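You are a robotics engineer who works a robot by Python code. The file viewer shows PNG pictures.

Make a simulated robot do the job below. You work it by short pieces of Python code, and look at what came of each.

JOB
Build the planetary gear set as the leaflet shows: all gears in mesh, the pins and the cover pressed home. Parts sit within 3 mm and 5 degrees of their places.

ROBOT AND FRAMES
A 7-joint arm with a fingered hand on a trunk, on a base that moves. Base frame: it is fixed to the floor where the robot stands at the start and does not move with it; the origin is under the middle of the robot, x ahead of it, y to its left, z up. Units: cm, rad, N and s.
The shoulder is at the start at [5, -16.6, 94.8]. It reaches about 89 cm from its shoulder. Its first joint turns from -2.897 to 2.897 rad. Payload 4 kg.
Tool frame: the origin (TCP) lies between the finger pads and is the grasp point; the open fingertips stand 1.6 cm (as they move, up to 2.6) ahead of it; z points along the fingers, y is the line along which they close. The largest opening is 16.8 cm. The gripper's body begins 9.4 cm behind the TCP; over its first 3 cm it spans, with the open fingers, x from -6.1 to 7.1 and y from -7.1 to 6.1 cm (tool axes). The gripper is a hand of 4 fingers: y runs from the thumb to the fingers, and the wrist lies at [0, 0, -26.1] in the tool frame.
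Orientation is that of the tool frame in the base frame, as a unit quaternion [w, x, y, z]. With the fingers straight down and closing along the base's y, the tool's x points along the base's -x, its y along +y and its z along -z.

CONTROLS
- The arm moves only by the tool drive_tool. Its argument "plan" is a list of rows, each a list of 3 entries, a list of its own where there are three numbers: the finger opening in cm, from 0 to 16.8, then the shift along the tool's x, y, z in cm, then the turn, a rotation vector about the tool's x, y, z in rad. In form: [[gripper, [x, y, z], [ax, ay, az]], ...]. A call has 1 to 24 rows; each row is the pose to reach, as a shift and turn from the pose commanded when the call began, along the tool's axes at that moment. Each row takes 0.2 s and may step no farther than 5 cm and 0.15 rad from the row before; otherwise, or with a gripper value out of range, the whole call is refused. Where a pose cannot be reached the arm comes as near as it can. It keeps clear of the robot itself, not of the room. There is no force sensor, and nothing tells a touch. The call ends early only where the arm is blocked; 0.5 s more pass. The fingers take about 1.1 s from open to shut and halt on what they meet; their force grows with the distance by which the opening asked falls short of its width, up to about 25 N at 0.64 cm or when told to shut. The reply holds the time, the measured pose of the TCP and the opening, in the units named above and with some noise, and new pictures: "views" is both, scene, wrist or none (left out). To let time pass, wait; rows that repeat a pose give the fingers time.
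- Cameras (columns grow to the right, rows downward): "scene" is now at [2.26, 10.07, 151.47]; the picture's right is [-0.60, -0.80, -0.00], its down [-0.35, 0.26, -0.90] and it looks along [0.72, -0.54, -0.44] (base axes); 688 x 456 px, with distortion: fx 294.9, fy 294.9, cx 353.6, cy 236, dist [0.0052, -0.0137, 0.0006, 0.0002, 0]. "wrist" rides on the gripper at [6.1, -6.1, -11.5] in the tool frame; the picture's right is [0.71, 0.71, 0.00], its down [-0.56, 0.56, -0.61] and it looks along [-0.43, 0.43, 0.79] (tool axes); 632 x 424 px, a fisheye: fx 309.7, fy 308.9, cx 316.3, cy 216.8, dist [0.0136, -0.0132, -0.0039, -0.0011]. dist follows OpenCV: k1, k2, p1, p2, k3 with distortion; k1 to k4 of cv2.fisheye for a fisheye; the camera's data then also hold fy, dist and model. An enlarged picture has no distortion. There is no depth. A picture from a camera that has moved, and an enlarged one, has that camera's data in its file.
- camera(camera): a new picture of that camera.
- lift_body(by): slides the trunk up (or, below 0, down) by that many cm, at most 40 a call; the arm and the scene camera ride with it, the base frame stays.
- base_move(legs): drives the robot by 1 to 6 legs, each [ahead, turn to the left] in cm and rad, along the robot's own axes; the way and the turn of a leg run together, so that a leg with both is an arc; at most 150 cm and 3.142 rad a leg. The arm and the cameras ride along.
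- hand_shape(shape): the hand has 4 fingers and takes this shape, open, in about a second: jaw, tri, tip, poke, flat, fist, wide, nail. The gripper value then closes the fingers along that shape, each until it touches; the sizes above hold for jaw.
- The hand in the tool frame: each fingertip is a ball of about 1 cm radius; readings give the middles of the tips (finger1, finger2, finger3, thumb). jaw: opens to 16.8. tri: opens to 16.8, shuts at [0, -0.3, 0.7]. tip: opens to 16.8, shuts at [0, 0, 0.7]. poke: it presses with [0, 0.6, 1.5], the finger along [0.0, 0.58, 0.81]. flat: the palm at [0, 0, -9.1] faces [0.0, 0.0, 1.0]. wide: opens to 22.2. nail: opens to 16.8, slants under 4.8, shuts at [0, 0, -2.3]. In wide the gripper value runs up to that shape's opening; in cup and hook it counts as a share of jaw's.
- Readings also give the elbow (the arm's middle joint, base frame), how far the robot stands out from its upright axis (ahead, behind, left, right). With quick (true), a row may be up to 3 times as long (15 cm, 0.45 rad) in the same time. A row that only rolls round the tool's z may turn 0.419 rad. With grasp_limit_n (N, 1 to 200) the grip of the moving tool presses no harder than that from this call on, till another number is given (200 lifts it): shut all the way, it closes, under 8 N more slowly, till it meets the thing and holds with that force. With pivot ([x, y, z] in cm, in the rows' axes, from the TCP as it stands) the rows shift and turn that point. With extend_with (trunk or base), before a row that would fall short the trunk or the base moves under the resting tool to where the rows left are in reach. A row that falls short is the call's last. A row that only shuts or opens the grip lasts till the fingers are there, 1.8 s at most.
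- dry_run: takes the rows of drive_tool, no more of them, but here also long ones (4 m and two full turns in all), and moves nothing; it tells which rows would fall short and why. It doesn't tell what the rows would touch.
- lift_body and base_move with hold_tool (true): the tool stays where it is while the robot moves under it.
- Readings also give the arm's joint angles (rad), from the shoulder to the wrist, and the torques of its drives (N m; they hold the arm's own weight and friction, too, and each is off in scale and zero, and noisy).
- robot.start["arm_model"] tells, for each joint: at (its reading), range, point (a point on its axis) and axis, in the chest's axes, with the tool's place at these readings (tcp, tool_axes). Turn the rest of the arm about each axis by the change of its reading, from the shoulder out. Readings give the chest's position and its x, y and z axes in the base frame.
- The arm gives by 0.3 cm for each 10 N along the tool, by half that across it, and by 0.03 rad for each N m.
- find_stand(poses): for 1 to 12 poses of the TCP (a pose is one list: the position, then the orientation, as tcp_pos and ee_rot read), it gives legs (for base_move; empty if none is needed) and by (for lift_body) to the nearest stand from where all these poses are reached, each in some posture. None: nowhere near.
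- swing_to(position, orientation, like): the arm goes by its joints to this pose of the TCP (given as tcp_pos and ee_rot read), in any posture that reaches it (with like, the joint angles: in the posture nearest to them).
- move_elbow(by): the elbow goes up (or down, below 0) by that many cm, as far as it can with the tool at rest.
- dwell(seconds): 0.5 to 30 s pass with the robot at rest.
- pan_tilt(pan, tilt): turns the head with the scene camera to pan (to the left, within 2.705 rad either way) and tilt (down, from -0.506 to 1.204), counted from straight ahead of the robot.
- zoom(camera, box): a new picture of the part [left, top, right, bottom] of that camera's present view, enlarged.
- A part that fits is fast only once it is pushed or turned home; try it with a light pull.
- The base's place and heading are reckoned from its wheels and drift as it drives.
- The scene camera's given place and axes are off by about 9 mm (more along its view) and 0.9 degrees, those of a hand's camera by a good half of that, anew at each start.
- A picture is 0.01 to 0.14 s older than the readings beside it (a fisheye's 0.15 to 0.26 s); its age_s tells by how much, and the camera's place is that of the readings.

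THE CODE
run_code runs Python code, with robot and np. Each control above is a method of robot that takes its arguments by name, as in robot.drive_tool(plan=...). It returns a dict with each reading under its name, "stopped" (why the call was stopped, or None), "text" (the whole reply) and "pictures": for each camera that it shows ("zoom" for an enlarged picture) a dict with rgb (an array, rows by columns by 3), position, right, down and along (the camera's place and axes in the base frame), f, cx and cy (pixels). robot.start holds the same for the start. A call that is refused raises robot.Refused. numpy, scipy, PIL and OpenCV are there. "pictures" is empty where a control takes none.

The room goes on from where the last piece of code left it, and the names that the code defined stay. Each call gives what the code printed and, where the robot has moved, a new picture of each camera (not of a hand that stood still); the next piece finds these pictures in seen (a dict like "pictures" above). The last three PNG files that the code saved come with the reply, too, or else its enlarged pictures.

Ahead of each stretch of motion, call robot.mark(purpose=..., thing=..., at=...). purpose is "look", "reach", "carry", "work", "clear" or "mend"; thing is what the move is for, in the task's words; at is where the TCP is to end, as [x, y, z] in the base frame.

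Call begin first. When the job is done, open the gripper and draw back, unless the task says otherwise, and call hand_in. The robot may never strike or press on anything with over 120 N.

Request:
begin()

```text
The code runs in /workdir/runs/start0.
clock: 0.0
tcp_pos: [29.34, -34.99, 106.5]
ee_rot: [0.0, 0.0, 1.0, 0.001]
grip_width: 16.8
shape: jaw
fingertips: [[9.3, 0.0, 0.68], [0.0, 9.33, 0.69], [-9.23, 0.0, 0.6], [-0.01, -9.25, 0.74]]
joint angles: [1.628, -0.86, -0.038, 1.613, -0.504, 1.569, -1.836]
joint torques: [0.53, -0.67, -4.7, -8.69, 0.02, -0.05, 0.15]
elbow: [7.12, -18.43, 128.96]
trunk travel left (down, up): [-51.1, 7.9]
robot x, y, heading: [-0.0, -0.09, -0.002]
stands out: [39.8, 26.2, 26.7, 45.5]
chest position: [0.02, 0.04, 102.78]
chest axes: [[1.0, 0.0, 0.0], [0.0, 1.0, 0.0001], [0.0, -0.0001, 1.0]]
head pan, tilt: [-0.646, 0.452]
at 0 s; pictures: scene, wrist
```

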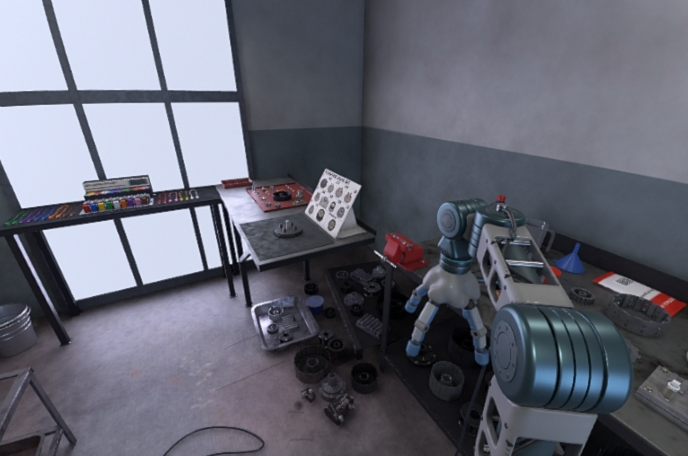

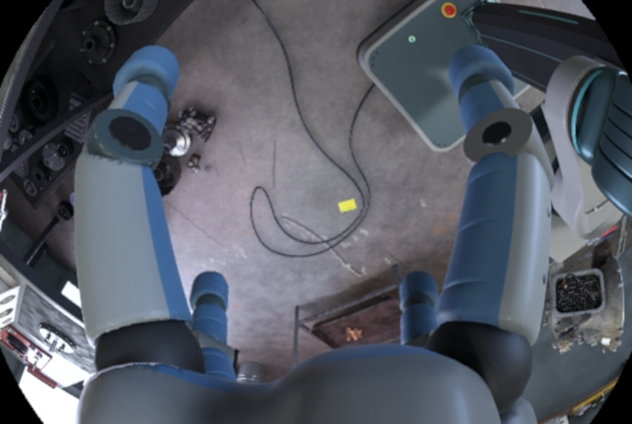

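```python
print(robot.start.keys())
print(robot.start['arm_model'])
r=robot.zoom(camera='scene',box=[215,150,385,270])
p=r['pictures']['zoom'];print({k:v for k,v in p.items() if k!='rgb'},p['rgb'].shape)
r=robot.zoom(camera='scene',box=[295,163,375,243])
print({k:v for k,v in robot.start['pictures']['scene'].items() if k!='rgb'})
```

```text
dict_keys(['stopped', 'text', 'clock', 'tcp_pos', 'ee_rot', 'grip_width', 'shape', 'fingertips', 'joint angles', 'joint torques', 'elbow', 'trunk travel left (down, up)', 'robot x, y, heading', 'stands out', 'chest position', 'chest axes', 'head pan, tilt', 'pictures', 'arm_model'])
{'at': [1.62909, -0.86045, -0.03875, 1.61181, -0.50388, 1.56853, -1.83574], 'range': [[-2.86234, 2.86234], [-2.35619, 2.35619], [-1.46608, 2.05949], [0.03491, 2.56563], [-1.46608, 1.46608], [-2.00713, 2.00713], [-3.00197, 3.00197]], 'point': [[6.0, 0.01, -15.97], [5.04, -16.56, -7.97], [5.04, -16.56, 0.01], [6.89, -18.35, 26.35], [22.1, -33.07, 29.9], [29.33, -35.03, 29.88], [29.33, -35.02, 22.88]], 'axis': [[0.0, -0.0001, -1.0], [0.0, -0.0001, -1.0], [0.6952, 0.7188, -0.0001], [0.6952, 0.7188, -0.0001], [-0.0017, 0.0016, -1.0], [0.2617, 0.9651, 0.0011], [0.0005, 0.001, -1.0]], 'slides': [False, False, False, False, False, False, False], 'tcp': [29.34, -35.0, 3.81], 'tool_axes': [[-1.0, -0.0001, -0.0005], [-0.0001, 1.0, 0.001], [0.0005, 0.001, -1.0]]}
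{'position': array([  2.26,  10.07, 151.47]), 'right': array([-6.013e-01, -7.990e-01, -1.000e-04]), 'down': array([-0.3489,  0.2626, -0.8996]), 'along': array([ 0.7188, -0.5409, -0.4367]), 'f': 1111.3, 'cx': 546.0, 'cy': 324.2, 'age_s': 0.048} (452, 688, 3)
{'position': array([  2.26,  10.07, 151.47]), 'right': array([-6.013e-01, -7.990e-01, -1.000e-04]), 'down': array([-0.3489,  0.2626, -0.8996]), 'along': array([ 0.7188, -0.5409, -0.4367]), 'f': 294.9, 'cx': 353.6, 'cy': 236.0, 'fy': 294.9, 'dist': array([ 0.0052, -0.0137,  0.0006,  0.0002,  0.    ]), 'model': 'radial', 'age_s': 0.048}
at 0 s; pictures: 002_zoom.png, 003_zoom.png
```

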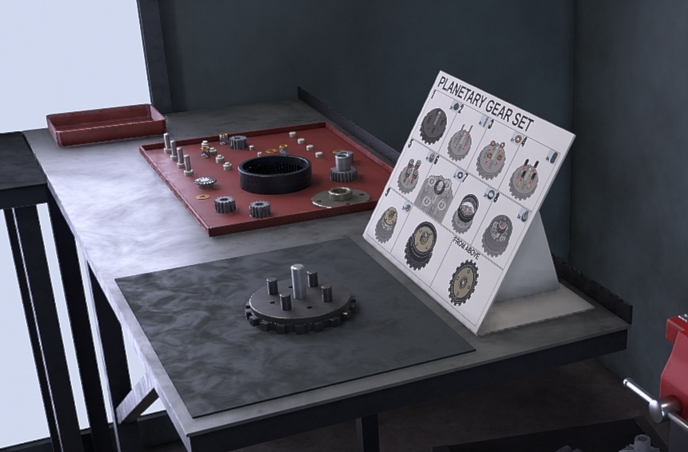

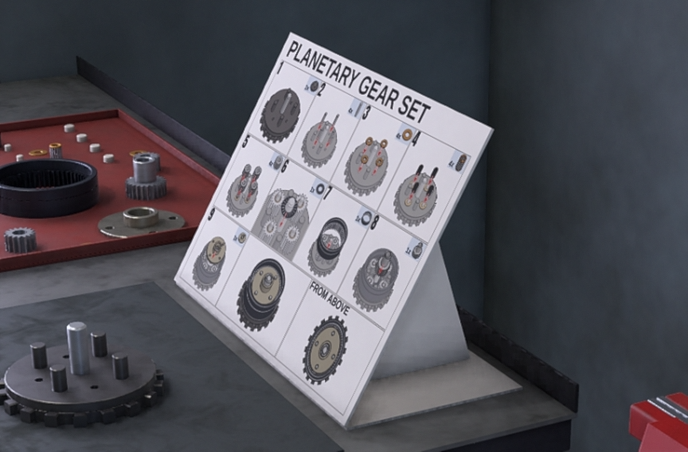

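```python
import cv2
from PIL import Image
from scipy.spatial.transform import Rotation as Rot
np.set_printoptions(precision=2,suppress=True,linewidth=150)
def ray(p,u,v):
    K=np.array([[p['f'],0,p['cx']],[0,p.get('fy',p['f']),p['cy']],[0,0,1.]])
    pt=np.array([[[u,v]]],float)
    if 'dist' in p and p.get('model')=='radial':
        x,y=cv2.undistortPoints(pt,K,np.array(p['dist']))[0,0]
    elif 'dist' in p:
        x,y=cv2.fisheye.undistortPoints(pt,K,np.array(p['dist'])[:4])[0,0]
    else:
        x,y=(u-p['cx'])/p['f'],(v-p['cy'])/p['f']
    d=x*np.array(p['right'])+y*np.array(p['down'])+np.array(p['along'])
    return np.array(p['position']),d/np.linalg.norm(d)
def hit(p,u,v,z):
    o,d=ray(p,u,v); return o+d*(z-o[2])/d[2]
def proj(p,X):
    X=np.atleast_2d(np.array(X,float))-np.array(p['position'])
    c=np.stack([X@np.array(p['right']),X@np.array(p['down']),X@np.array(p['along'])],1)
    K=np.array([[p['f'],0,p['cx']],[0,p.get('fy',p['f']),p['cy']],[0,0,1.]])
    if 'dist' in p and p.get('model')=='radial':
        return cv2.projectPoints(c,np.zeros(3),np.zeros(3),K,np.array(p['dist']))[0][:,0]
    elif 'dist' in p:
        return cv2.fisheye.projectPoints(c[None],np.zeros(3),np.zeros(3),K,np.array(p['dist'])[:4])[0][0]
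    return c[:,:2]/c[:,2:]*p['f']+[p['cx'],p['cy']]
S0=robot.start['pictures']['scene']
for n,uv in dict(leg1=(248,305),leg2=(232,295),leg3=(66,343),tray1=(252,305),tray2=(266,350),tray3=(318,335),gears=(310,380),gears2=(340,422),cord=(230,428),cart=(75,440),bucket=(15,355)).items():
    print(n,hit(S0,*uv,0))
for z in (70,75,80,85):
    print(z,[hit(S0,*uv,z)[:2] for uv in [(258,265),(375,236),(217,187),(288,228),(280,195),(285,177)]])
r=robot.zoom(camera='scene',box=[190,170,420,430])
r=robot.zoom(camera='scene',box=[0,228,344,456])
```

```text
leg1 [201.86 -35.25   0.  ]
leg2 [222.65 -29.03   0.  ]
leg3 [236.4   77.96   0.  ]
tray1 [199.94 -37.79   0.  ]
tray2 [149.59 -29.02   0.  ]
tray3 [140.59 -63.05   0.  ]
gears [112.57 -40.93   0.  ]
gears2 [ 81.76 -41.03   0.  ]
cord [112.43   4.97   0.  ]
cart [151.16  68.73   0.  ]
bucket [242.77 105.45   0.  ]
70 [array([138.72, -29.68]), array([ 128.22, -101.65]), array([301.78, -50.79]), array([172.62, -63.11]), array([242.14, -88.77]), array([ 297.  , -119.31])]
75 [array([130.34, -27.24]), array([120.49, -94.8 ]), array([283.4 , -47.06]), array([162.16, -58.62]), array([227.42, -82.71]), array([ 278.91, -111.37])]
80 [array([121.97, -24.8 ]), array([112.76, -87.94]), array([265.02, -43.32]), array([151.71, -54.13]), array([212.7 , -76.64]), array([ 260.82, -103.43])]
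85 [array([113.59, -22.36]), array([105.03, -81.08]), array([246.63, -39.59]), array([141.25, -49.64]), array([197.98, -70.57]), array([242.73, -95.49])]
at 0 s; pictures: 004_zoom.png, 005_zoom.png
```

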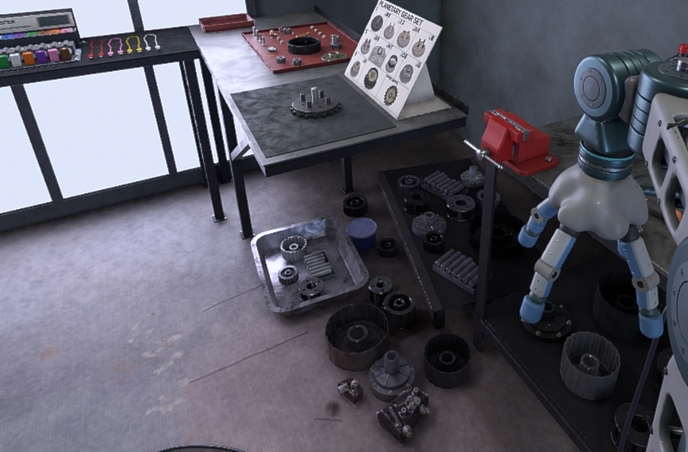

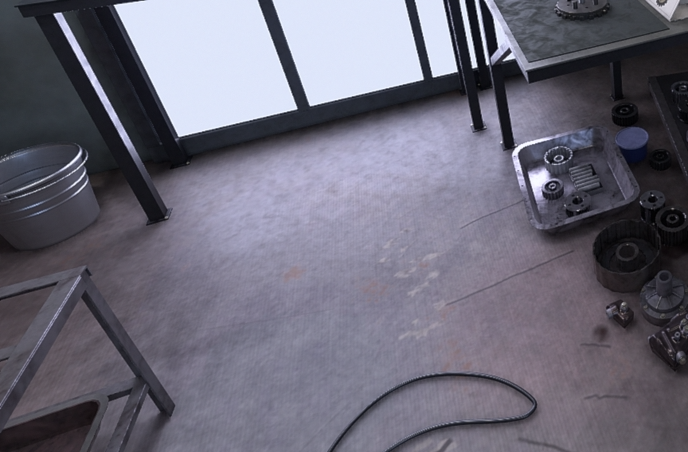

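```python
W0=robot.start['pictures']['wrist']
for uv in [(296,308),(400,268),(360,60),(440,150),(210,125),(180,180)]: print(uv,hit(W0,*uv,0), hit(W0,*uv,25))
robot.mark(purpose='reach',thing='work table with the gear set',at=[125,-5,106.5])
r=robot.base_move(legs=[[95,0.25]])
print(r['text'])
r=robot.pan_tilt(pan=-0.95,tilt=0.6)
S1=r['pictures']['scene'];print({k:v for k,v in S1.items() if k!='rgb'})
```

```text
(296, 308) [151.35  68.42   0.  ] [124.2   45.24  25.  ]
(400, 268) [80.83 84.9  -0.  ] [68.63 58.23 25.  ]
(360, 60) [ 24.74 -16.57   0.  ] [ 24.43 -21.73  25.  ]
(440, 150) [23.67 36.23  0.  ] [23.58 19.88 25.  ]
(210, 125) [ 85.34 -41.22   0.  ] [ 72.18 -41.16  25.  ]
(180, 180) [118.24 -36.81   0.  ] [ 98.11 -37.68  25.  ]
clock: 5.0
tcp_pos: [130.98, -14.41, 106.54]
ee_rot: [0.0, -0.128, 0.992, 0.0]
grip_width: 16.8
shape: jaw
fingertips: [[9.3, 0.0, 0.68], [0.0, 9.33, 0.69], [-9.23, 0.0, 0.6], [-0.01, -9.25, 0.74]]
joint angles: [1.628, -0.86, -0.038, 1.611, -0.504, 1.569, -1.836]
joint torques: [0.6, -0.67, -4.81, -8.25, -0.07, -0.2, 0.12]
elbow: [105.16, -4.12, 129.16]
trunk travel left (down, up): [-51.1, 7.9]
robot x, y, heading: [93.84, 12.22, 0.258]
stands out: [39.8, 26.3, 26.7, 45.5]
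chest position: [93.61, 12.03, 102.63]
chest axes: [[0.9671, 0.2545, 0.0005], [-0.2545, 0.9671, 0.0001], [-0.0005, -0.0002, 1.0]]
head pan, tilt: [-0.646, 0.452]
{'position': array([ 91.33,  19.93, 149.97]), 'right': array([-0.64, -0.77, -0.  ]), 'down': array([-0.43,  0.36, -0.83]), 'along': array([ 0.64, -0.53, -0.56]), 'f': 294.9, 'cx': 353.6, 'cy': 236.0, 'fy': 294.9, 'dist': array([ 0.01, -0.01,  0.  ,  0.  ,  0.  ]), 'model': 'radial', 'age_s': 0.05}
at 6 s; pictures: scene, wrist
```

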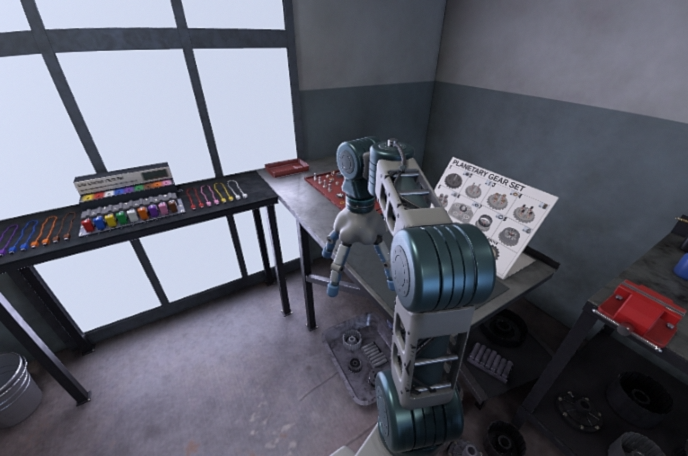

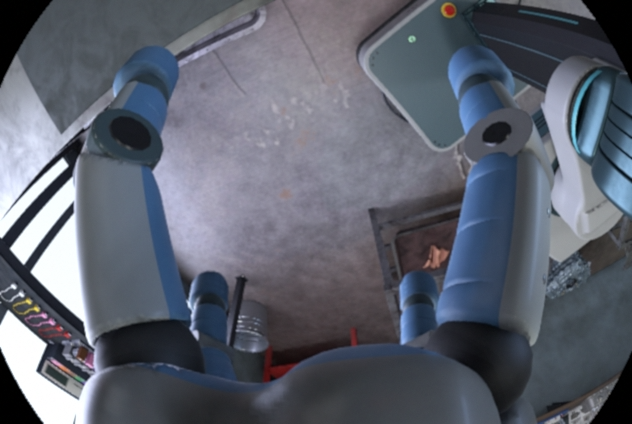

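```python
np.set_printoptions(precision=3,suppress=True,linewidth=150)
Z1=robot.zoom(camera='scene',box=[430,150,570,290])['pictures']['zoom']
Z2=robot.zoom(camera='scene',box=[240,145,360,225])['pictures']['zoom']
def tri(obs):
    A=np.zeros((3,3));b=np.zeros(3)
    rs=[ray(*o) for o in obs]
    for o,d in rs:
        M=np.eye(3)-np.outer(d,d);A+=M;b+=M@o
    X=np.linalg.solve(A,b)
    return X,[round(float(np.linalg.norm(np.cross(X-o,d))),2) for o,d in rs]
print(tri([(S0,375,236),(S1,559,265)]))
print(tri([(S0,325.5,168.5),(S1,452,157)]))
print(tri([(S0,361,186),(S1,559,197)]))
print(tri([(S0,335,238),(S1,504,279)]))
print(tri([(S0,217,187),(S1,256,170)]))
print(tri([(S0,248,305),(S1,311,329)]))
print(tri([(S0,246.5,190),(S1,304,178)]))
```

```text
(array([106.054, -82.305,  84.968]), [0.7, 0.7])
(array([154.338, -83.081, 110.167]), [0.32, 0.32])
(array([113.182, -77.928, 110.044]), [0.12, 0.12])
(array([114.84 , -62.692,  85.127]), [0.31, 0.31])
(array([258.956, -42.428,  82.119]), [0.58, 0.58])
(array([195.554, -33.619,   4.672]), [0.23, 0.23])
(array([224.757, -55.464,  85.113]), [0.14, 0.14])
at 6 s; pictures: 009_zoom.png, 010_zoom.png
```

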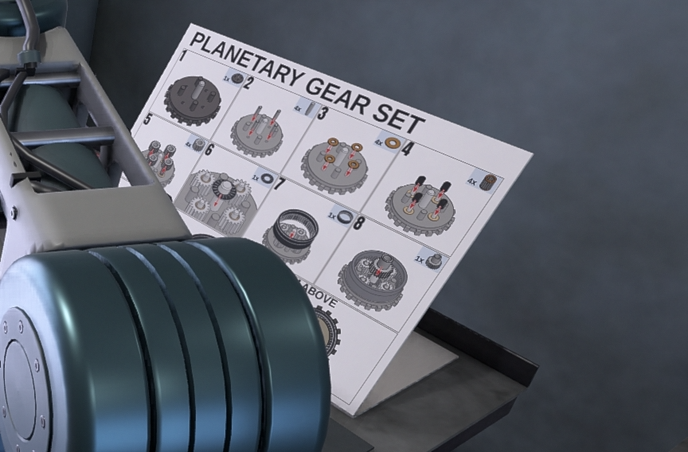

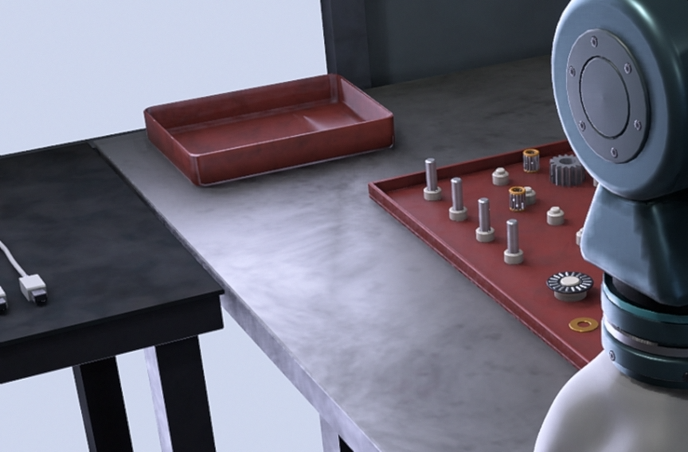

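```python
Z0=p
pts=dict(carrier=(300,310),ring=(275,183),sun=(344,178),cover=(339,200),g1=(225,210),g2=(260,214),g3=(238,147),pin1=(168,153),pin4=(189,174),thrust=(205,187),wash=(202,197),far1=(293,137),far2=(319,157),w2=(272,151),br=(284,154),trayA=(139,150),trayB=(210,236),trayC=(326,125),matA=(115,279),matB=(191,417),matC=(475,351),tabc=(190,440),leafA=(362,238),leafB=(477,337))
th=-0.129
ex=np.array([np.cos(th),np.sin(th)]);ey=np.array([-np.sin(th),np.cos(th)])
O=hit(Z0,190,437,85)[:2]
for k,uv in pts.items():
    X=hit(Z0,*uv,85); print(k,X[:2].round(1),'along %.1f depth %.1f'%((X[:2]-O)@ex,-(X[:2]-O)@ey))
for k,X in dict(leg=hit(S1,311,329,0),leg2=hit(S1,287,314,0),ftrayA=hit(S1,323,336,5),ftrayB=hit(S1,357,404,5),corner=hit(S1,277,197,85),corner80=hit(S1,277,197,80)).items():
    print(k,X.round(1),'along %.1f depth %.1f'%((X[:2]-O)@ex,-(X[:2]-O)@ey))
q=[0,0,1,0]
print(robot.find_stand(poses=[[141,-50,90]+q,[212,-58,88]+q,[205,-80,88]+q,[177,-76,88]+q]))
```

```text
carrier [136.1 -47.4] along 26.6 depth 21.7
ring [189.8 -68.2] along 82.5 depth 35.4
sun [184.8 -79.8] along 79.0 depth 47.5
cover [174.3 -73.3] along 67.7 depth 42.5
g1 [181.5 -55. ] along 72.6 depth 23.4
g2 [176. -59.] along 67.6 depth 28.1
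g3 [215.6 -71.8] along 108.5 depth 35.7
pin1 [220.1 -59. ] along 111.4 depth 22.4
pin4 [204.6 -57.4] along 95.8 depth 22.8
thrust [195.5 -56.9] along 86.7 depth 23.5
wash [190.5 -54.4] along 81.4 depth 21.7
far1 [215.4 -83.9] along 109.9 depth 47.7
far2 [199.5 -82. ] along 93.9 depth 47.8
w2 [208.8 -76.2] along 102.4 depth 40.9
br [205.5 -77.3] along 99.3 depth 42.4
trayA [225.7 -55. ] along 116.4 depth 17.7
trayB [171.2 -48.2] along 61.5 depth 18.0
trayC [219.6 -93.7] along 115.3 depth 56.8
matA [162.8 -30.1] along 50.8 depth 1.1
matB [116.8 -24.2] along 4.4 depth 1.2
matC [110.8 -60. ] along 3.1 depth 37.5
tabc [111.9 -22.2] along -0.6 depth -0.2
leafA [155.4 -67.6] along 48.3 depth 39.3
leafB [114.1 -62.5] along 6.7 depth 39.5
leg [198.8 -35.1   0. ] along 87.2 depth 1.4
leg2 [218.8 -29.6   0. ] along 106.2 depth -6.6
ftrayA [186.6 -35.9   5. ] along 75.2 depth 3.8
ftrayB [144.8 -26.5   5. ] along 32.5 depth -0.2
corner [213.9 -33.6  85. ] along 102.0 depth -2.0
corner80 [223.4 -37.7  80. ] along 111.9 depth 0.9
{'stopped': None, 'text': 'legs: None\nby: None', 'legs': None, 'by': None, 'pictures': {}}
at 6 s; pictures: scene, wrist
```

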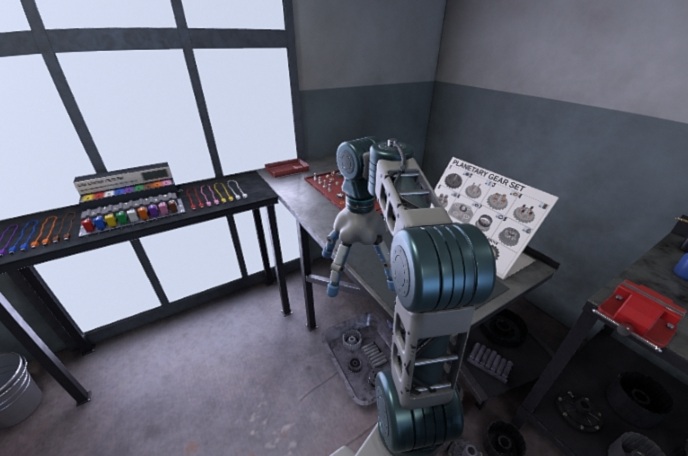

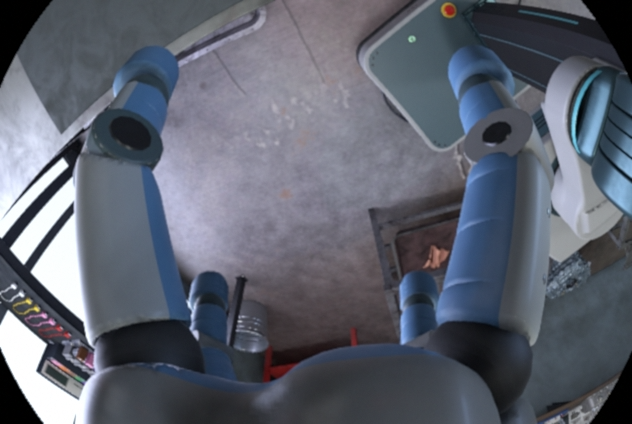

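```python
from scipy.optimize import least_squares, minimize
AM=robot.start['arm_model']
AT=np.array(AM['at']);PT=np.array(AM['point']);AX=np.array(AM['axis']);AX/=np.linalg.norm(AX,axis=1)[:,None];RG=np.array(AM['range'])
T0=np.array(AM['tcp']);R0=np.array(AM['tool_axes']).T
def fk(q,allp=False):
    R=np.eye(3);t=np.zeros(3);P=[]
    for i in range(7):
        P.append(R@PT[i]+t)
        Ri=Rot.from_rotvec(AX[i]*(q[i]-AT[i])).as_matrix()
        t=R@(PT[i]-Ri@PT[i])+t;R=R@Ri
    if allp: return R@T0+t,R@R0,np.array(P)
    return R@T0+t,R@R0
rng=np.random.default_rng(0)
for dz in (-25,-22,-18,-14,-10):
  for ang in (0,0.7,-0.7):
    best=None
    for k in range(6):
        q0=AT+rng.normal(0,0.4,7)
        u=np.array([np.cos(ang),np.sin(ang)]);v=np.array([-u[1],u[0]])
        cons=[dict(type='eq',fun=lambda q:[fk(q)[0][2]-dz,(fk(q)[0][:2]-[6,0])@v,30*fk(q)[1][0,2],30*fk(q)[1][1,2]]),dict(type='ineq',fun=lambda q:-fk(q)[1][2,2])]
        s=minimize(lambda q:-(fk(q)[0][:2]-[6,0])@u,q0,bounds=RG,constraints=cons,method='SLSQP')
        if s.success and (best is None or s.fun<best.fun): best=s
    if best is not None: print(dz,ang,round(-best.fun,1),best.x)
```

```text
-25 0 71.9 [ 0.001 -0.001  1.415  0.261 -0.001  1.465 -1.224]
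-25 0.7 -36.7 [ 2.862 -0.726  0.138  2.566  0.     0.438 -1.118]
-25 -0.7 71.9 [ 0.701 -0.001  1.415  0.261 -0.     1.465 -0.463]
-22 0 71.8 [ 0.001 -0.     1.361  0.261 -0.001  1.519 -0.463]
-22 0.7 71.8 [-0.699 -0.001  1.361  0.261 -0.001  1.519 -0.459]
-22 -0.7 71.8 [ 0.701 -0.001  1.361  0.261 -0.001  1.519 -0.461]
-18 0 71.3 [ 0.001 -0.001  1.288  0.261  0.003  1.592 -0.453]
-18 0.7 71.4 [-0.699 -0.001  1.288  0.261  0.002  1.592 -0.463]
-18 -0.7 71.3 [ 0.701 -0.001  1.288  0.261  0.002  1.592 -0.461]
-14 0 70.6 [ 0.001 -0.001  1.215  0.261  0.001  1.666 -0.459]
-14 0.7 70.6 [-0.699 -0.001  1.215  0.261  0.     1.666 -2.605]
-14 -0.7 70.6 [ 0.701 -0.001  1.215  0.261  0.     1.666 -0.453]
-10 0 69.6 [ 0.001 -0.001  1.14   0.261  0.     1.74  -0.464]
-10 0.7 69.6 [-0.699 -0.001  1.14   0.261  0.     1.74  -1.64 ]
-10 -0.7 69.5 [ 0.701 -0.001  1.14   0.261  0.     1.74  -0.463]
at 6 s; pictures: none, as the robot has not moved
```

```python
def tb(X): X=np.array(X)[:2]-O; return np.array([X@ex,-X@ey])
def fromtb(a,d): return O+a*ex-d*ey
print(tb([93.84,12.22]))
robot.mark(purpose='reach',thing='work table with the gear set',at=[176,-15,106.5])
r=robot.base_move(legs=[[38,0],[22,-0.387]])
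print(r['text']); print(tb(r['robot x, y, heading']))
r=robot.pan_tilt(pan=-1.45,tilt=0.68)
S2=r['pictures']['scene'];print({k:v for k,v in S2.items() if k!='rgb'})
```

```text
[-23.009 -31.973]
clock: 10.1
tcp_pos: [177.11, -15.33, 106.5]
ee_rot: [0.0, 0.061, 0.998, 0.002]
grip_width: 16.8
shape: jaw
fingertips: [[9.3, 0.0, 0.68], [0.0, 9.33, 0.69], [-9.23, 0.0, 0.6], [-0.01, -9.25, 0.74]]
joint angles: [1.63, -0.862, -0.038, 1.613, -0.504, 1.567, -1.834]
joint torques: [0.48, -0.66, -4.68, -8.99, 0.11, 0.1, 0.17]
elbow: [156.87, 3.62, 129.03]
trunk travel left (down, up): [-51.1, 7.9]
robot x, y, heading: [152.02, 23.19, -0.122]
stands out: [39.9, 25.5, 26.7, 45.5]
chest position: [152.19, 22.92, 102.65]
chest axes: [[0.9925, -0.1225, -0.0002], [0.1225, 0.9925, 0.0001], [0.0002, -0.0002, 1.0]]
head pan, tilt: [-0.949, 0.6]
[ 33.276 -50.336]
{'position': array([148.21,  30.32, 149.17]), 'right': array([-1.,  0.,  0.]), 'down': array([ 0.   ,  0.63 , -0.776]), 'along': array([-0.   , -0.776, -0.63 ]), 'f': 294.9, 'cx': 353.6, 'cy': 236.0, 'fy': 294.9, 'dist': array([ 0.005, -0.014,  0.001,  0.   ,  0.   ]), 'model': 'radial', 'age_s': 0.042}
at 11 s; pictures: scene, wrist
```

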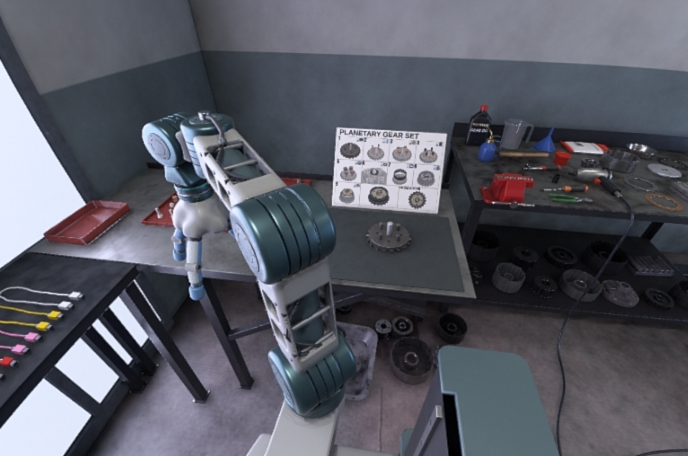

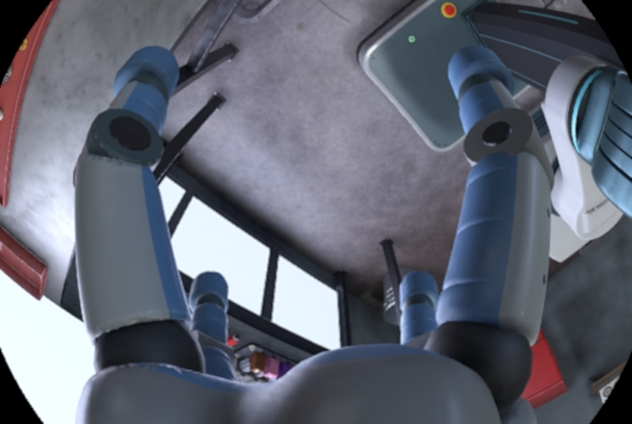

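```python
L1=robot.zoom(camera='scene',box=[328,124,452,216])['pictures']['zoom']
L2=robot.zoom(camera='scene',box=[330,134,394,188])['pictures']['zoom']
L3=robot.zoom(camera='scene',box=[385,136,449,190])['pictures']['zoom']
```

```text
at 11 s; pictures: 016_zoom.png, 017_zoom.png, 018_zoom.png
```

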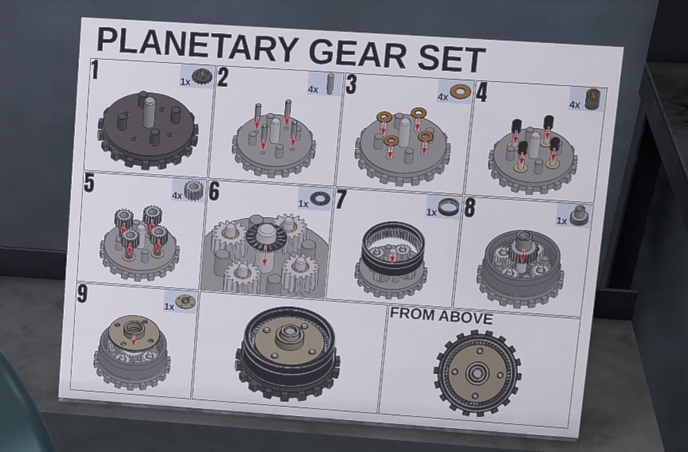

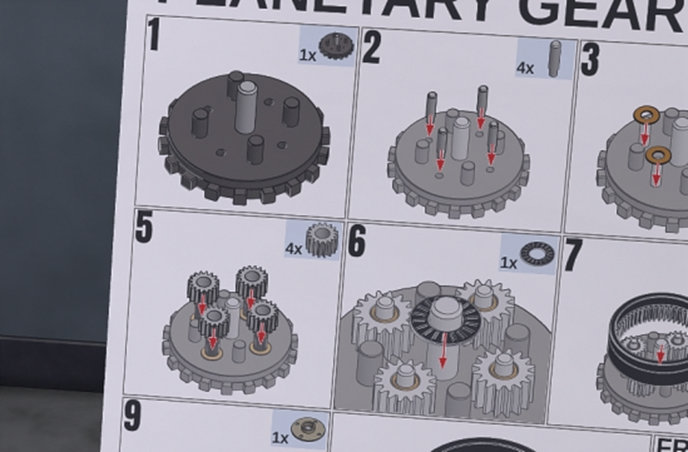

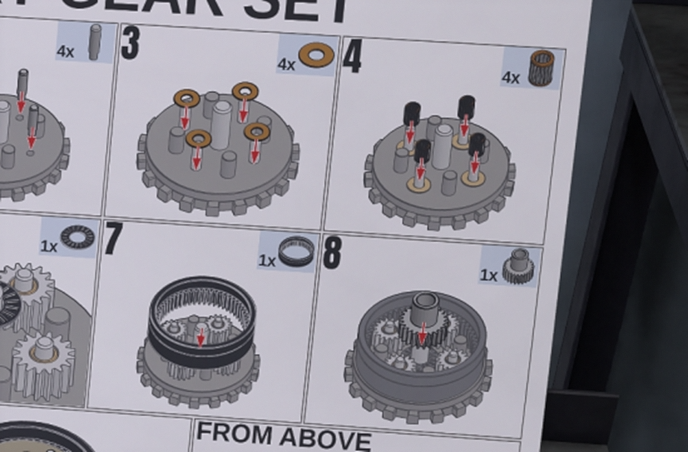

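```python
L4=robot.zoom(camera='scene',box=[328,165,445,216])['pictures']['zoom']
C2=robot.zoom(camera='scene',box=[352,212,424,260])['pictures']['zoom']
F2=robot.zoom(camera='scene',box=[170,260,480,456])['pictures']['zoom']
```

```text
at 11 s; pictures: 019_zoom.png, 020_zoom.png, 021_zoom.png
```

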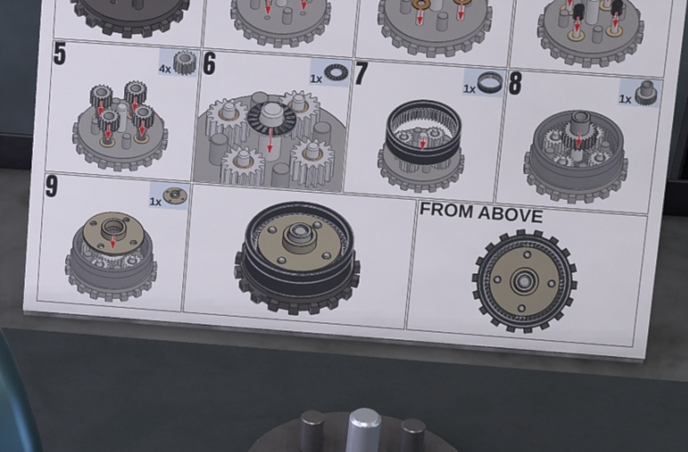

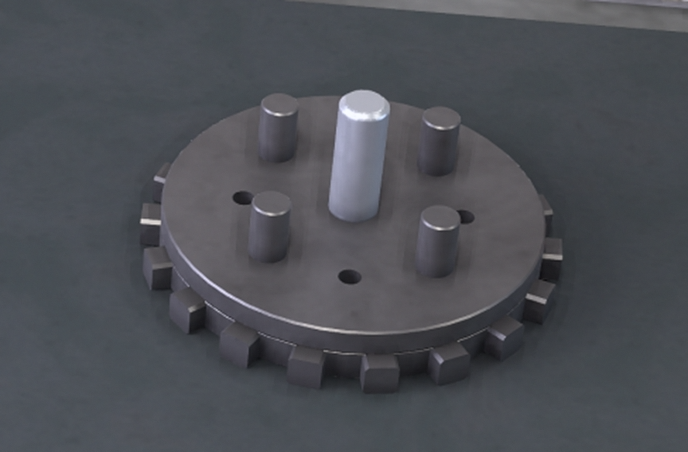

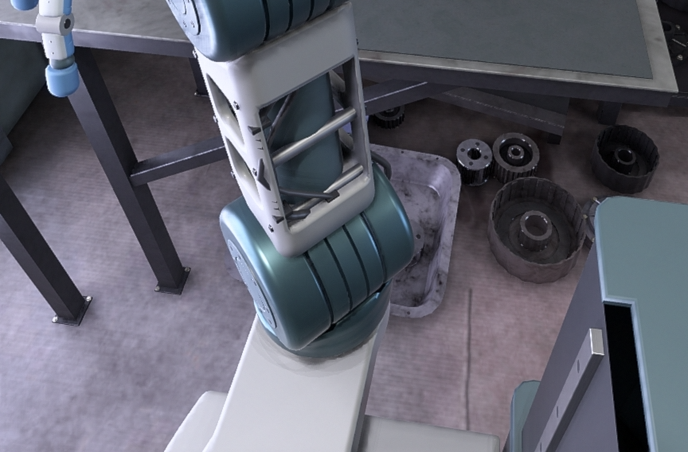

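```python
X,e=tri([(S0,258,265),(S2,476,297)]);print(X,e,tb(X))
X,e=tri([(S1,504,279),(S2,438,213.5)]);print(X,e,tb(X))
X,e=tri([(Z0,298,266),(C2,365,103)]);print('shaft top',X,e,tb(X))
X,e=tri([(Z1,192,23),(L1,82,17)]);print('leaf',X,e,tb(X))
X,e=tri([(Z1,534,153),(L1,624,47)]);print('leaf',X,e,tb(X))
X,e=tri([(Z2,221,291),(S2,136,264.5)]);print('other table corner',X,e,tb(X))
for n,uv,z in [('edge',(476,297),84),('edge',(150,265),84),('edge',(330,282),84),('leg',(246,388),0),('leg2',(201,400),0),('ftray',(358,400),6),('ftray',(358,400),0),('drum',(412,383),0),('oth',(136,264),84),('oth',(0,432),84)]:
    X=hit(S2,*uv,z);print(n,X,tb(X))
W2=seen['wrist']
for n,uv,z in [('leg',(231,50),0),('leg2',(220,99),0),('ftray',(250,22),6),('leg far',(387,242),0),('basec',(358,55),25),('basec',(440,150),25),('basefront',(395,112),25),('basefront',(395,112),20),('basefront',(395,112),30)]:
    X=hit(W2,*uv,z);print(n,X,tb(X))
```

```text
[114.295 -22.534  84.552] [0.04, 0.04] [ 1.747 -0.139]
[115.322 -64.285  83.557] [0.07, 0.07] [ 8.135 41.133]
shaft top [136.16  -47.703  91.501] [0.12, 0.12] [26.668 22.007]
leaf [154.668 -84.396 109.726] [0.24, 0.24] [49.742 56.015]
leaf [113.394 -78.964 109.486] [0.09, 0.09] [ 8.113 55.938]
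other table corner [216.118 -35.349  84.116] [0.27, 0.27] [104.372  -0.53 ]
edge [114.013 -22.931  84.   ] [1.518 0.291]
edge [211.936 -35.619  84.   ] [100.259   0.276]
edge [155.128 -28.501  84.   ] [43.007  0.525]
leg [201.016 -35.123   0.   ] [89.366  1.19 ]
leg2 [220.953 -29.488   0.   ] [108.413  -6.963]
ftray [146.19  -27.181   6.   ] [33.974  0.366]
ftray [146.105 -29.59    0.   ] [34.2    2.766]
drum [119.173 -37.543   0.   ] [ 8.515 14.117]
oth [216.618 -36.063  84.   ] [104.959   0.114]
oth [218.292  11.52   84.   ] [100.499 -47.289]
leg [200.254 -37.344   0.   ] [88.897  3.49 ]
leg2 [219.584 -30.489   0.   ] [107.184  -5.795]
ftray [186.496 -36.554   6.   ] [75.151  4.476]
leg far [233.488  75.944   0.   ] [ 107.281 -113.132]
basec [173.084  -3.026  25.   ] [ 57.537 -27.048]
basec [178.173  39.815  25.   ] [ 57.073 -70.188]
basefront [179.163  17.861  25.   ] [ 60.878 -48.544]
basefront [179.636  19.93   20.   ] [ 61.082 -50.656]
basefront [178.689  15.793  30.   ] [ 60.675 -46.432]
at 11 s; pictures: none, as the robot has not moved
```

```python
robot.mark(purpose='reach',thing='work table with the gear set',at=[147,-25,106.5])
r=robot.base_move(legs=[[23.7,0],[23.7,-1.578]])
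print(r['text']); print(tb(r['robot x, y, heading']))
r=robot.pan_tilt(pan=0.15,tilt=0.8)
S3=r['pictures']['scene'];print({k:v for k,v in S3.items() if k!='rgb'})
```

```text
clock: 17.3
tcp_pos: [151.01, -22.48, 106.54]
ee_rot: [0.0, 0.738, 0.675, 0.0]
grip_width: 16.8
shape: jaw
fingertips: [[9.3, 0.0, 0.68], [0.0, 9.33, 0.69], [-9.23, 0.0, 0.6], [-0.01, -9.25, 0.74]]
joint angles: [1.632, -0.864, -0.037, 1.611, -0.504, 1.567, -1.833]
joint torques: [0.9, -1.01, -4.64, -8.94, 0.14, 0.04, 0.19]
elbow: [169.56, -1.72, 128.96]
trunk travel left (down, up): [-51.1, 7.9]
robot x, y, heading: [188.53, 3.63, -1.664]
stands out: [39.9, 26.1, 26.7, 45.5]
chest position: [188.61, 3.66, 102.84]
chest axes: [[-0.0909, -0.9959, 0.0001], [0.9959, -0.0909, 0.0001], [-0.0001, 0.0001, 1.0]]
head pan, tilt: [-1.449, 0.682]
cut short: leg 2
[ 71.999 -35.636]
{'position': array([205.84,  -0.81, 148.09]), 'right': array([-0.998, -0.059, -0.   ]), 'down': array([-0.042,  0.715, -0.698]), 'along': array([ 0.041, -0.697, -0.716]), 'f': 294.9, 'cx': 353.6, 'cy': 236.0, 'fy': 294.9, 'dist': array([ 0.005, -0.014,  0.001,  0.   ,  0.   ]), 'model': 'radial', 'age_s': 0.033}
at 19 s; pictures: scene, wrist
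```

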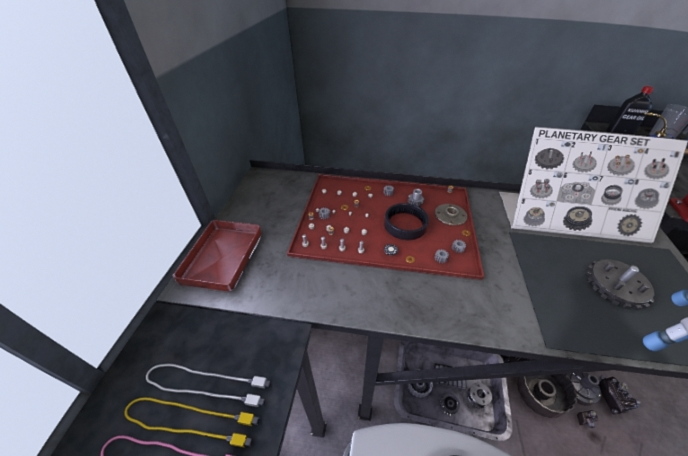

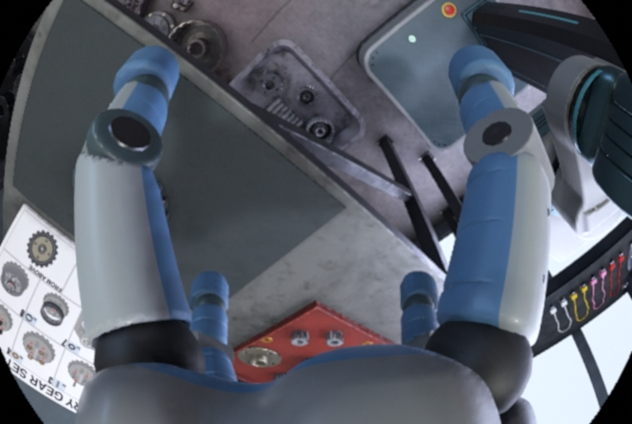

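```python
T3a=robot.zoom(camera='scene',box=[285,165,490,285])['pictures']['zoom']
T3b=robot.zoom(camera='scene',box=[290,178,400,262])['pictures']['zoom']
T3c=robot.zoom(camera='scene',box=[372,178,487,272])['pictures']['zoom']
```

```text
at 19 s; pictures: 025_zoom.png, 026_zoom.png, 027_zoom.png
```

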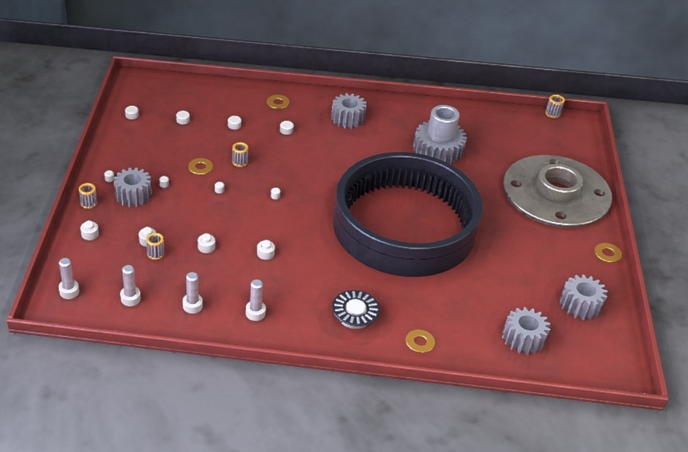

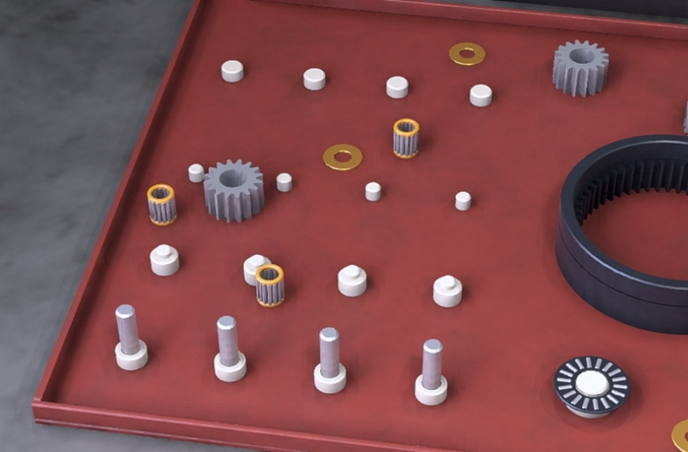

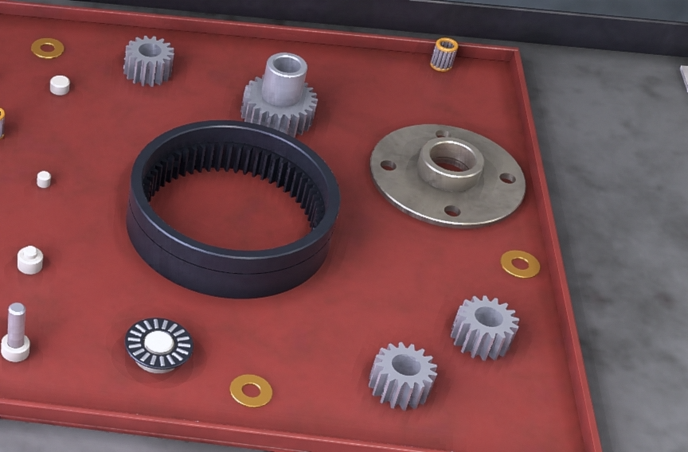

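```python
print('shaft',tri([(C2,365,103),(S3,634,268)]))
print('pin1 top',tri([(Z2,430.5,161),(T3b,125,310)]))
print('pin4 top',tri([(Z2,513,222),(T3b,432,345)]))
print('wash',tri([(Z2,584,324),(T3c,251,390)]))
print('thrust',tri([(Z2,570,280),(T3b,592,383)]))
parts=dict(p1=(T3b,131,358),p2=(T3b,230,370),p3=(T3b,330,381),p4=(T3b,431,393),w1=(T3c,251,390),w2=(T3c,520,264),w3=(T3b,343,157),w4=(T3b,466,54),
 b1=(T3b,270,297),b2=(T3b,163,216),b3=(T3b,406,151),b4=(T3c,442,64),g1=(T3c,402,388),g2=(T3c,483,340),g3=(T3b,235,201),g4=(T3b,580,80),thr=(T3b,590,402),ring=(T3c,231,225),sun=(T3c,279,112),cover=(T3c,447,178))
J1=np.array(r['chest position'])[:2]+6*np.array(r['chest axes'][0])[:2]
print(tb(J1))
for k,(P_,u,v) in parts.items():
    X=hit(P_,u,v,84.3);print(k,X[:2].round(1),tb(X).round(1),'dist now %.1f'%np.linalg.norm(X[:2]-J1))
for n,uv,z in [('edge',(310,322),84),('edge',(600,362),84),('leg',(366,419),0),('ftray',(405,420),6),('ftray',(500,441),6),('oth',(290,456),84)]:
    X=hit(S3,*uv,z);print(n,X,tb(X))
W3=seen['wrist']
for n,uv,z in [('leg',(385,137),0),('ftray',(362,125),6),('ftray',(296,45),6),('basec',(358,55),25),('basec',(440,150),25),('basefront',(395,112),25),('edge',(349,205),84)]:
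    X=hit(W3,*uv,z);print(n,X,tb(X))
Wz=robot.zoom(camera='wrist',box=[220,0,500,200])['pictures']['zoom']
```

```text
shaft (array([135.412, -52.6  ,  87.537]), [0.16, 0.16])
pin1 top (array([223.988, -61.833,  85.777]), [0.78, 0.78])
pin4 top (array([206.946, -59.659,  86.042]), [0.58, 0.58])
wash (array([192.66 , -56.754,  82.569]), [0.41, 0.41])
thrust (array([198.17 , -59.43 ,  83.697]), [0.51, 0.51])
[ 72.302 -29.68 ]
p1 [223.4 -58.6] [114.6  21.6] dist now 66.4
p2 [217.9 -58. ] [109.1  21.7] dist now 63.2
p3 [212.4 -57.5] [103.6  21.9] dist now 60.3
p4 [207. -57.] [98.1 22.1] dist now 57.8
w1 [193.1 -54.8] [84.1 21.7] dist now 52.7
w2 [175.3 -66.2] [67.9 35.3] dist now 65.1
w3 [213.2 -76.1] [106.7  40.3] dist now 78.0
w4 [205.9 -87.2] [100.9  52.2] dist now 86.7
b1 [216.4 -63.7] [108.3  27.5] dist now 67.6
b2 [223.5 -70.1] [116.1  33. ] dist now 76.5
b3 [209.3 -76.9] [103.   41.6] dist now 77.6
b4 [176.7 -86.9] [71.9 55.7] dist now 85.4
g1 [184.3 -55.4] [75.4 23.5] dist now 53.2
g2 [178.9 -59.5] [70.5 28.2] dist now 57.9
g3 [219.4 -71.7] [112.3  35.1] dist now 76.1
g4 [198.3 -84.8] [93.1 50.8] dist now 83.1
thr [198.5 -56.8] [89.7 23.1] dist now 55.5
ring [193.4 -68.7] [86.1 35.5] dist now 66.6
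sun [189.2 -80.6] [83.5 47.8] dist now 78.3
cover [178.5 -74.2] [72.1 42.8] dist now 72.5
edge [218.121 -34.247  84.   ] [106.217  -1.88 ]
edge [154.382 -28.515  84.   ] [42.27   0.636]
leg [202.367 -33.804   0.   ] [90.536 -0.293]
ftray [186.212 -33.05    6.   ] [74.418  1.038]
ftray [148.525 -27.736   6.   ] [36.361  0.616]
oth [217.51  -8.6   84.  ] [102.312 -27.236]
leg [199.403 -35.898   0.   ] [87.867  2.165]
ftray [186.279 -37.324   6.   ] [75.035  5.268]
ftray [147.902 -29.573   6.   ] [35.98   2.518]
basec [163.041 -17.939  25.   ] [ 49.497 -10.967]
basec [205.988 -21.574  25.   ] [ 92.554 -12.886]
basefront [184.105 -23.305  25.   ] [71.076 -8.355]
edge [164.556 -31.708  84.   ] [52.77   2.493]
at 19 s; pictures: 028_zoom.png
```

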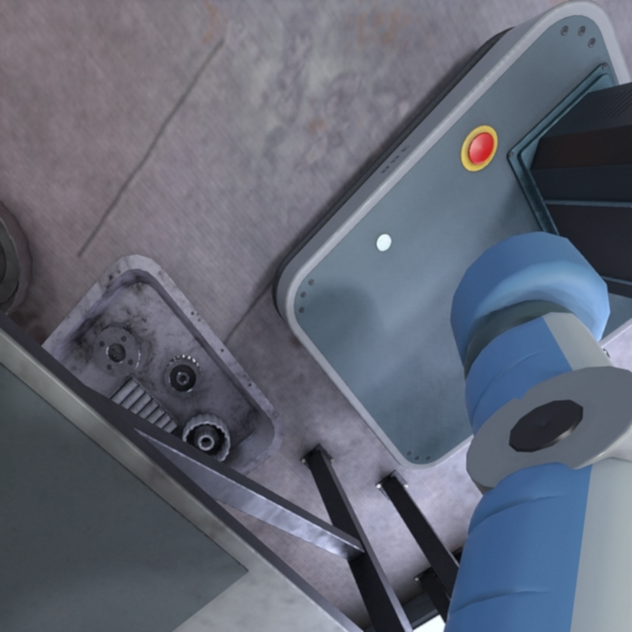

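```python
xyh=r['robot x, y, heading'];c_,s_=np.cos(xyh[2]),np.sin(xyh[2])
def rb(X): d=np.array(X)[:2]-xyh[:2]; return np.array([c_*d[0]+s_*d[1],-s_*d[0]+c_*d[1]])
for z in (15,20,25,30,35):
    print(z,[rb(hit(Wz,u,v,z)).round(1) for u,v in [(300,342),(390,452),(620,45),(400,145),(455,447)]])
for n,uv,z in [('legplate',(319,444),0),('legplate',(332,457),0),('leg2',(393,471),0),('ftray',(278,415),6),('ftray',(160,268),6),('ftray0',(278,415),0),('ftray',(160,268),0),('ftray10',(160,268),10),('wheel',(275,290),5)]:
    print(n,rb(hit(Wz,*uv,z)))
for n,uv,z in [('leg',(366,420),0),('ftray',(410,423),6),('ftray',(500,441),6),('edge',(310,322),84),('edge',(600,362),84),('chest',(420,425),105)]:
    print(n,rb(hit(S3,*uv,z)))
print(r['text'])
```

```text
15 [array([ 26.1, -11.6]), array([25.8, 19. ]), array([-29.4, -10.6]), array([ -1.9, -23. ]), array([15.5, 27.7])]
20 [array([ 25.9, -13. ]), array([25.7, 16.1]), array([-26.9, -12.1]), array([ -0.7, -23.8]), array([15.9, 24.3])]
25 [array([ 25.8, -14.5]), array([25.6, 13.1]), array([-24.3, -13.6]), array([  0.5, -24.7]), array([16.3, 21. ])]
30 [array([ 25.7, -15.9]), array([25.5, 10.2]), array([-21.7, -15. ]), array([  1.7, -25.6]), array([16.7, 17.6])]
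35 [array([ 25.5, -17.3]), array([25.4,  7.3]), array([-19.2, -16.5]), array([  3. , -26.5]), array([17.1, 14.3])]
legplate [37.231 13.932]
legplate [36.972 18.861]
leg2 [28.383 32.6  ]
ftray [38.92  -0.633]
ftray [ 36.952 -37.646]
ftray0 [39.755  1.534]
ftray [ 37.682 -37.465]
ftray10 [ 36.465 -37.767]
wheel [ 24.007 -19.527]
leg [35.606 17.214]
ftray [35.954 -0.985]
ftray [ 34.953 -36.912]
edge [34.959 32.988]
edge [ 35.184 -31.008]
chest [12.83  10.751]
clock: 19.4
tcp_pos: [151.01, -22.48, 106.54]
ee_rot: [0.0, 0.738, 0.675, 0.0]
grip_width: 16.8
shape: jaw
fingertips: [[9.3, 0.0, 0.68], [0.0, 9.33, 0.69], [-9.23, 0.0, 0.6], [-0.01, -9.25, 0.74]]
joint angles: [1.632, -0.864, -0.037, 1.611, -0.504, 1.567, -1.833]
joint torques: [0.52, -0.63, -4.81, -8.64, 0.01, -0.06, 0.14]
elbow: [169.56, -1.72, 128.96]
trunk travel left (down, up): [-51.1, 7.9]
robot x, y, heading: [188.53, 3.63, -1.664]
stands out: [39.9, 26.1, 26.7, 45.5]
chest position: [188.61, 3.66, 102.84]
chest axes: [[-0.0909, -0.9959, 0.0], [0.9959, -0.0909, 0.0001], [-0.0001, 0.0, 1.0]]
head pan, tilt: [0.15, 0.798]
at 19 s; pictures: none, as the robot has not moved
```

```python
robot.mark(purpose='reach',thing='work table with the gear set',at=[150.3,-30,113.5])
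r=robot.lift_body(by=7)
print(r['stopped'],r['tcp_pos'],r['chest position'])
r=robot.base_move(legs=[[7.5,0]])
print(r['stopped']);print(r['text'])
S4=r['pictures']['scene'];print({k:v for k,v in S4.items() if k!='rgb'})
```

```text
None [150.97, -22.45, 113.57] [188.43, 3.69, 109.59]
None
clock: 22.2
tcp_pos: [150.4, -29.75, 113.53]
ee_rot: [0.0, 0.738, 0.675, 0.0]
grip_width: 16.8
shape: jaw
fingertips: [[9.3, 0.0, 0.68], [0.0, 9.33, 0.69], [-9.23, 0.0, 0.6], [-0.01, -9.25, 0.74]]
joint angles: [1.63, -0.864, -0.038, 1.611, -0.496, 1.569, -1.841]
joint torques: [0.58, -0.61, -4.96, -8.36, -0.03, -0.18, 0.14]
elbow: [168.74, -8.82, 135.95]
trunk travel left (down, up): [-58.1, 0.9]
robot x, y, heading: [187.92, -3.84, -1.661]
stands out: [39.8, 26.4, 26.7, 45.5]
chest position: [187.71, -3.82, 109.6]
chest axes: [[-0.0906, -0.9959, 0.0001], [0.9959, -0.0906, 0.0001], [-0.0001, 0.0001, 1.0]]
head pan, tilt: [0.15, 0.798]
{'position': array([205.13,  -8.18, 155.05]), 'right': array([-0.998, -0.059,  0.   ]), 'down': array([-0.042,  0.715, -0.698]), 'along': array([ 0.041, -0.697, -0.716]), 'f': 294.9, 'cx': 353.6, 'cy': 236.0, 'fy': 294.9, 'dist': array([ 0.005, -0.014,  0.001,  0.   ,  0.   ]), 'model': 'radial', 'age_s': 0.047}
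at 22 s; pictures: scene, wrist
```

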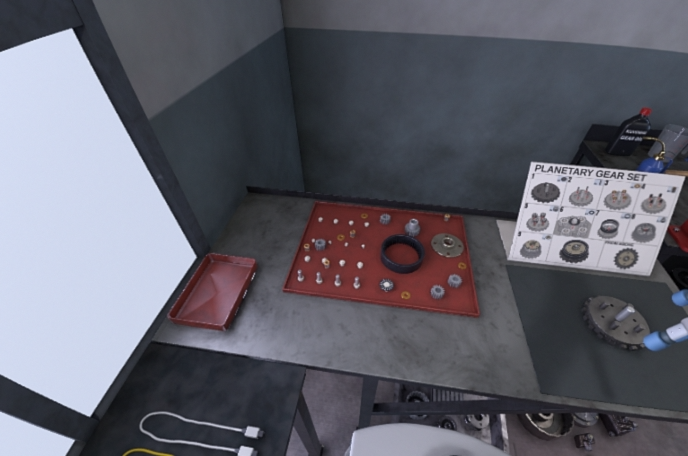

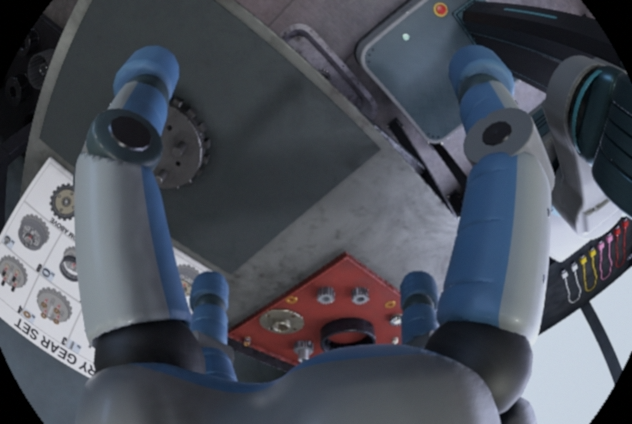

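```python
import pickle
def zoom(cam,box):
    r=robot.zoom(camera=cam,box=[float(b) for b in box]); p=r['pictures']['zoom']; p['r']={k:v for k,v in r.items() if k not in('pictures',)}; return p
C4=zoom('scene',[575,285,665,355])
T4a=zoom('scene',[285,222,400,298])
T4b=zoom('scene',[370,205,485,305])
print(C4['r'].keys(), C4['rgb'].shape, C4['f'])
W4=seen['wrist'];print({k:v for k,v in W4.items() if k!='rgb'})
r=robot.camera(camera='wrist');print(r['text']);print(r.keys())
```

```text
dict_keys(['stopped', 'text', '6.31 times; it has an f, cx and cy of its own']) (452, 688, 3) 1860.5
{'position': array([144.74, -23.02, 124.9 ]), 'right': array([ 0.768,  0.641, -0.001]), 'down': array([ 0.505, -0.605,  0.616]), 'along': array([ 0.394, -0.473, -0.788]), 'f': 309.7, 'cx': 316.3, 'cy': 216.8, 'fy': 308.9, 'dist': array([ 0.014, -0.013, -0.004, -0.001]), 'model': 'fisheye', 'age_s': 0.252}
taken
dict_keys(['stopped', 'text', 'taken', 'pictures'])
at 22 s; pictures: 032_zoom.png, 033_zoom.png, 034_zoom.png
```

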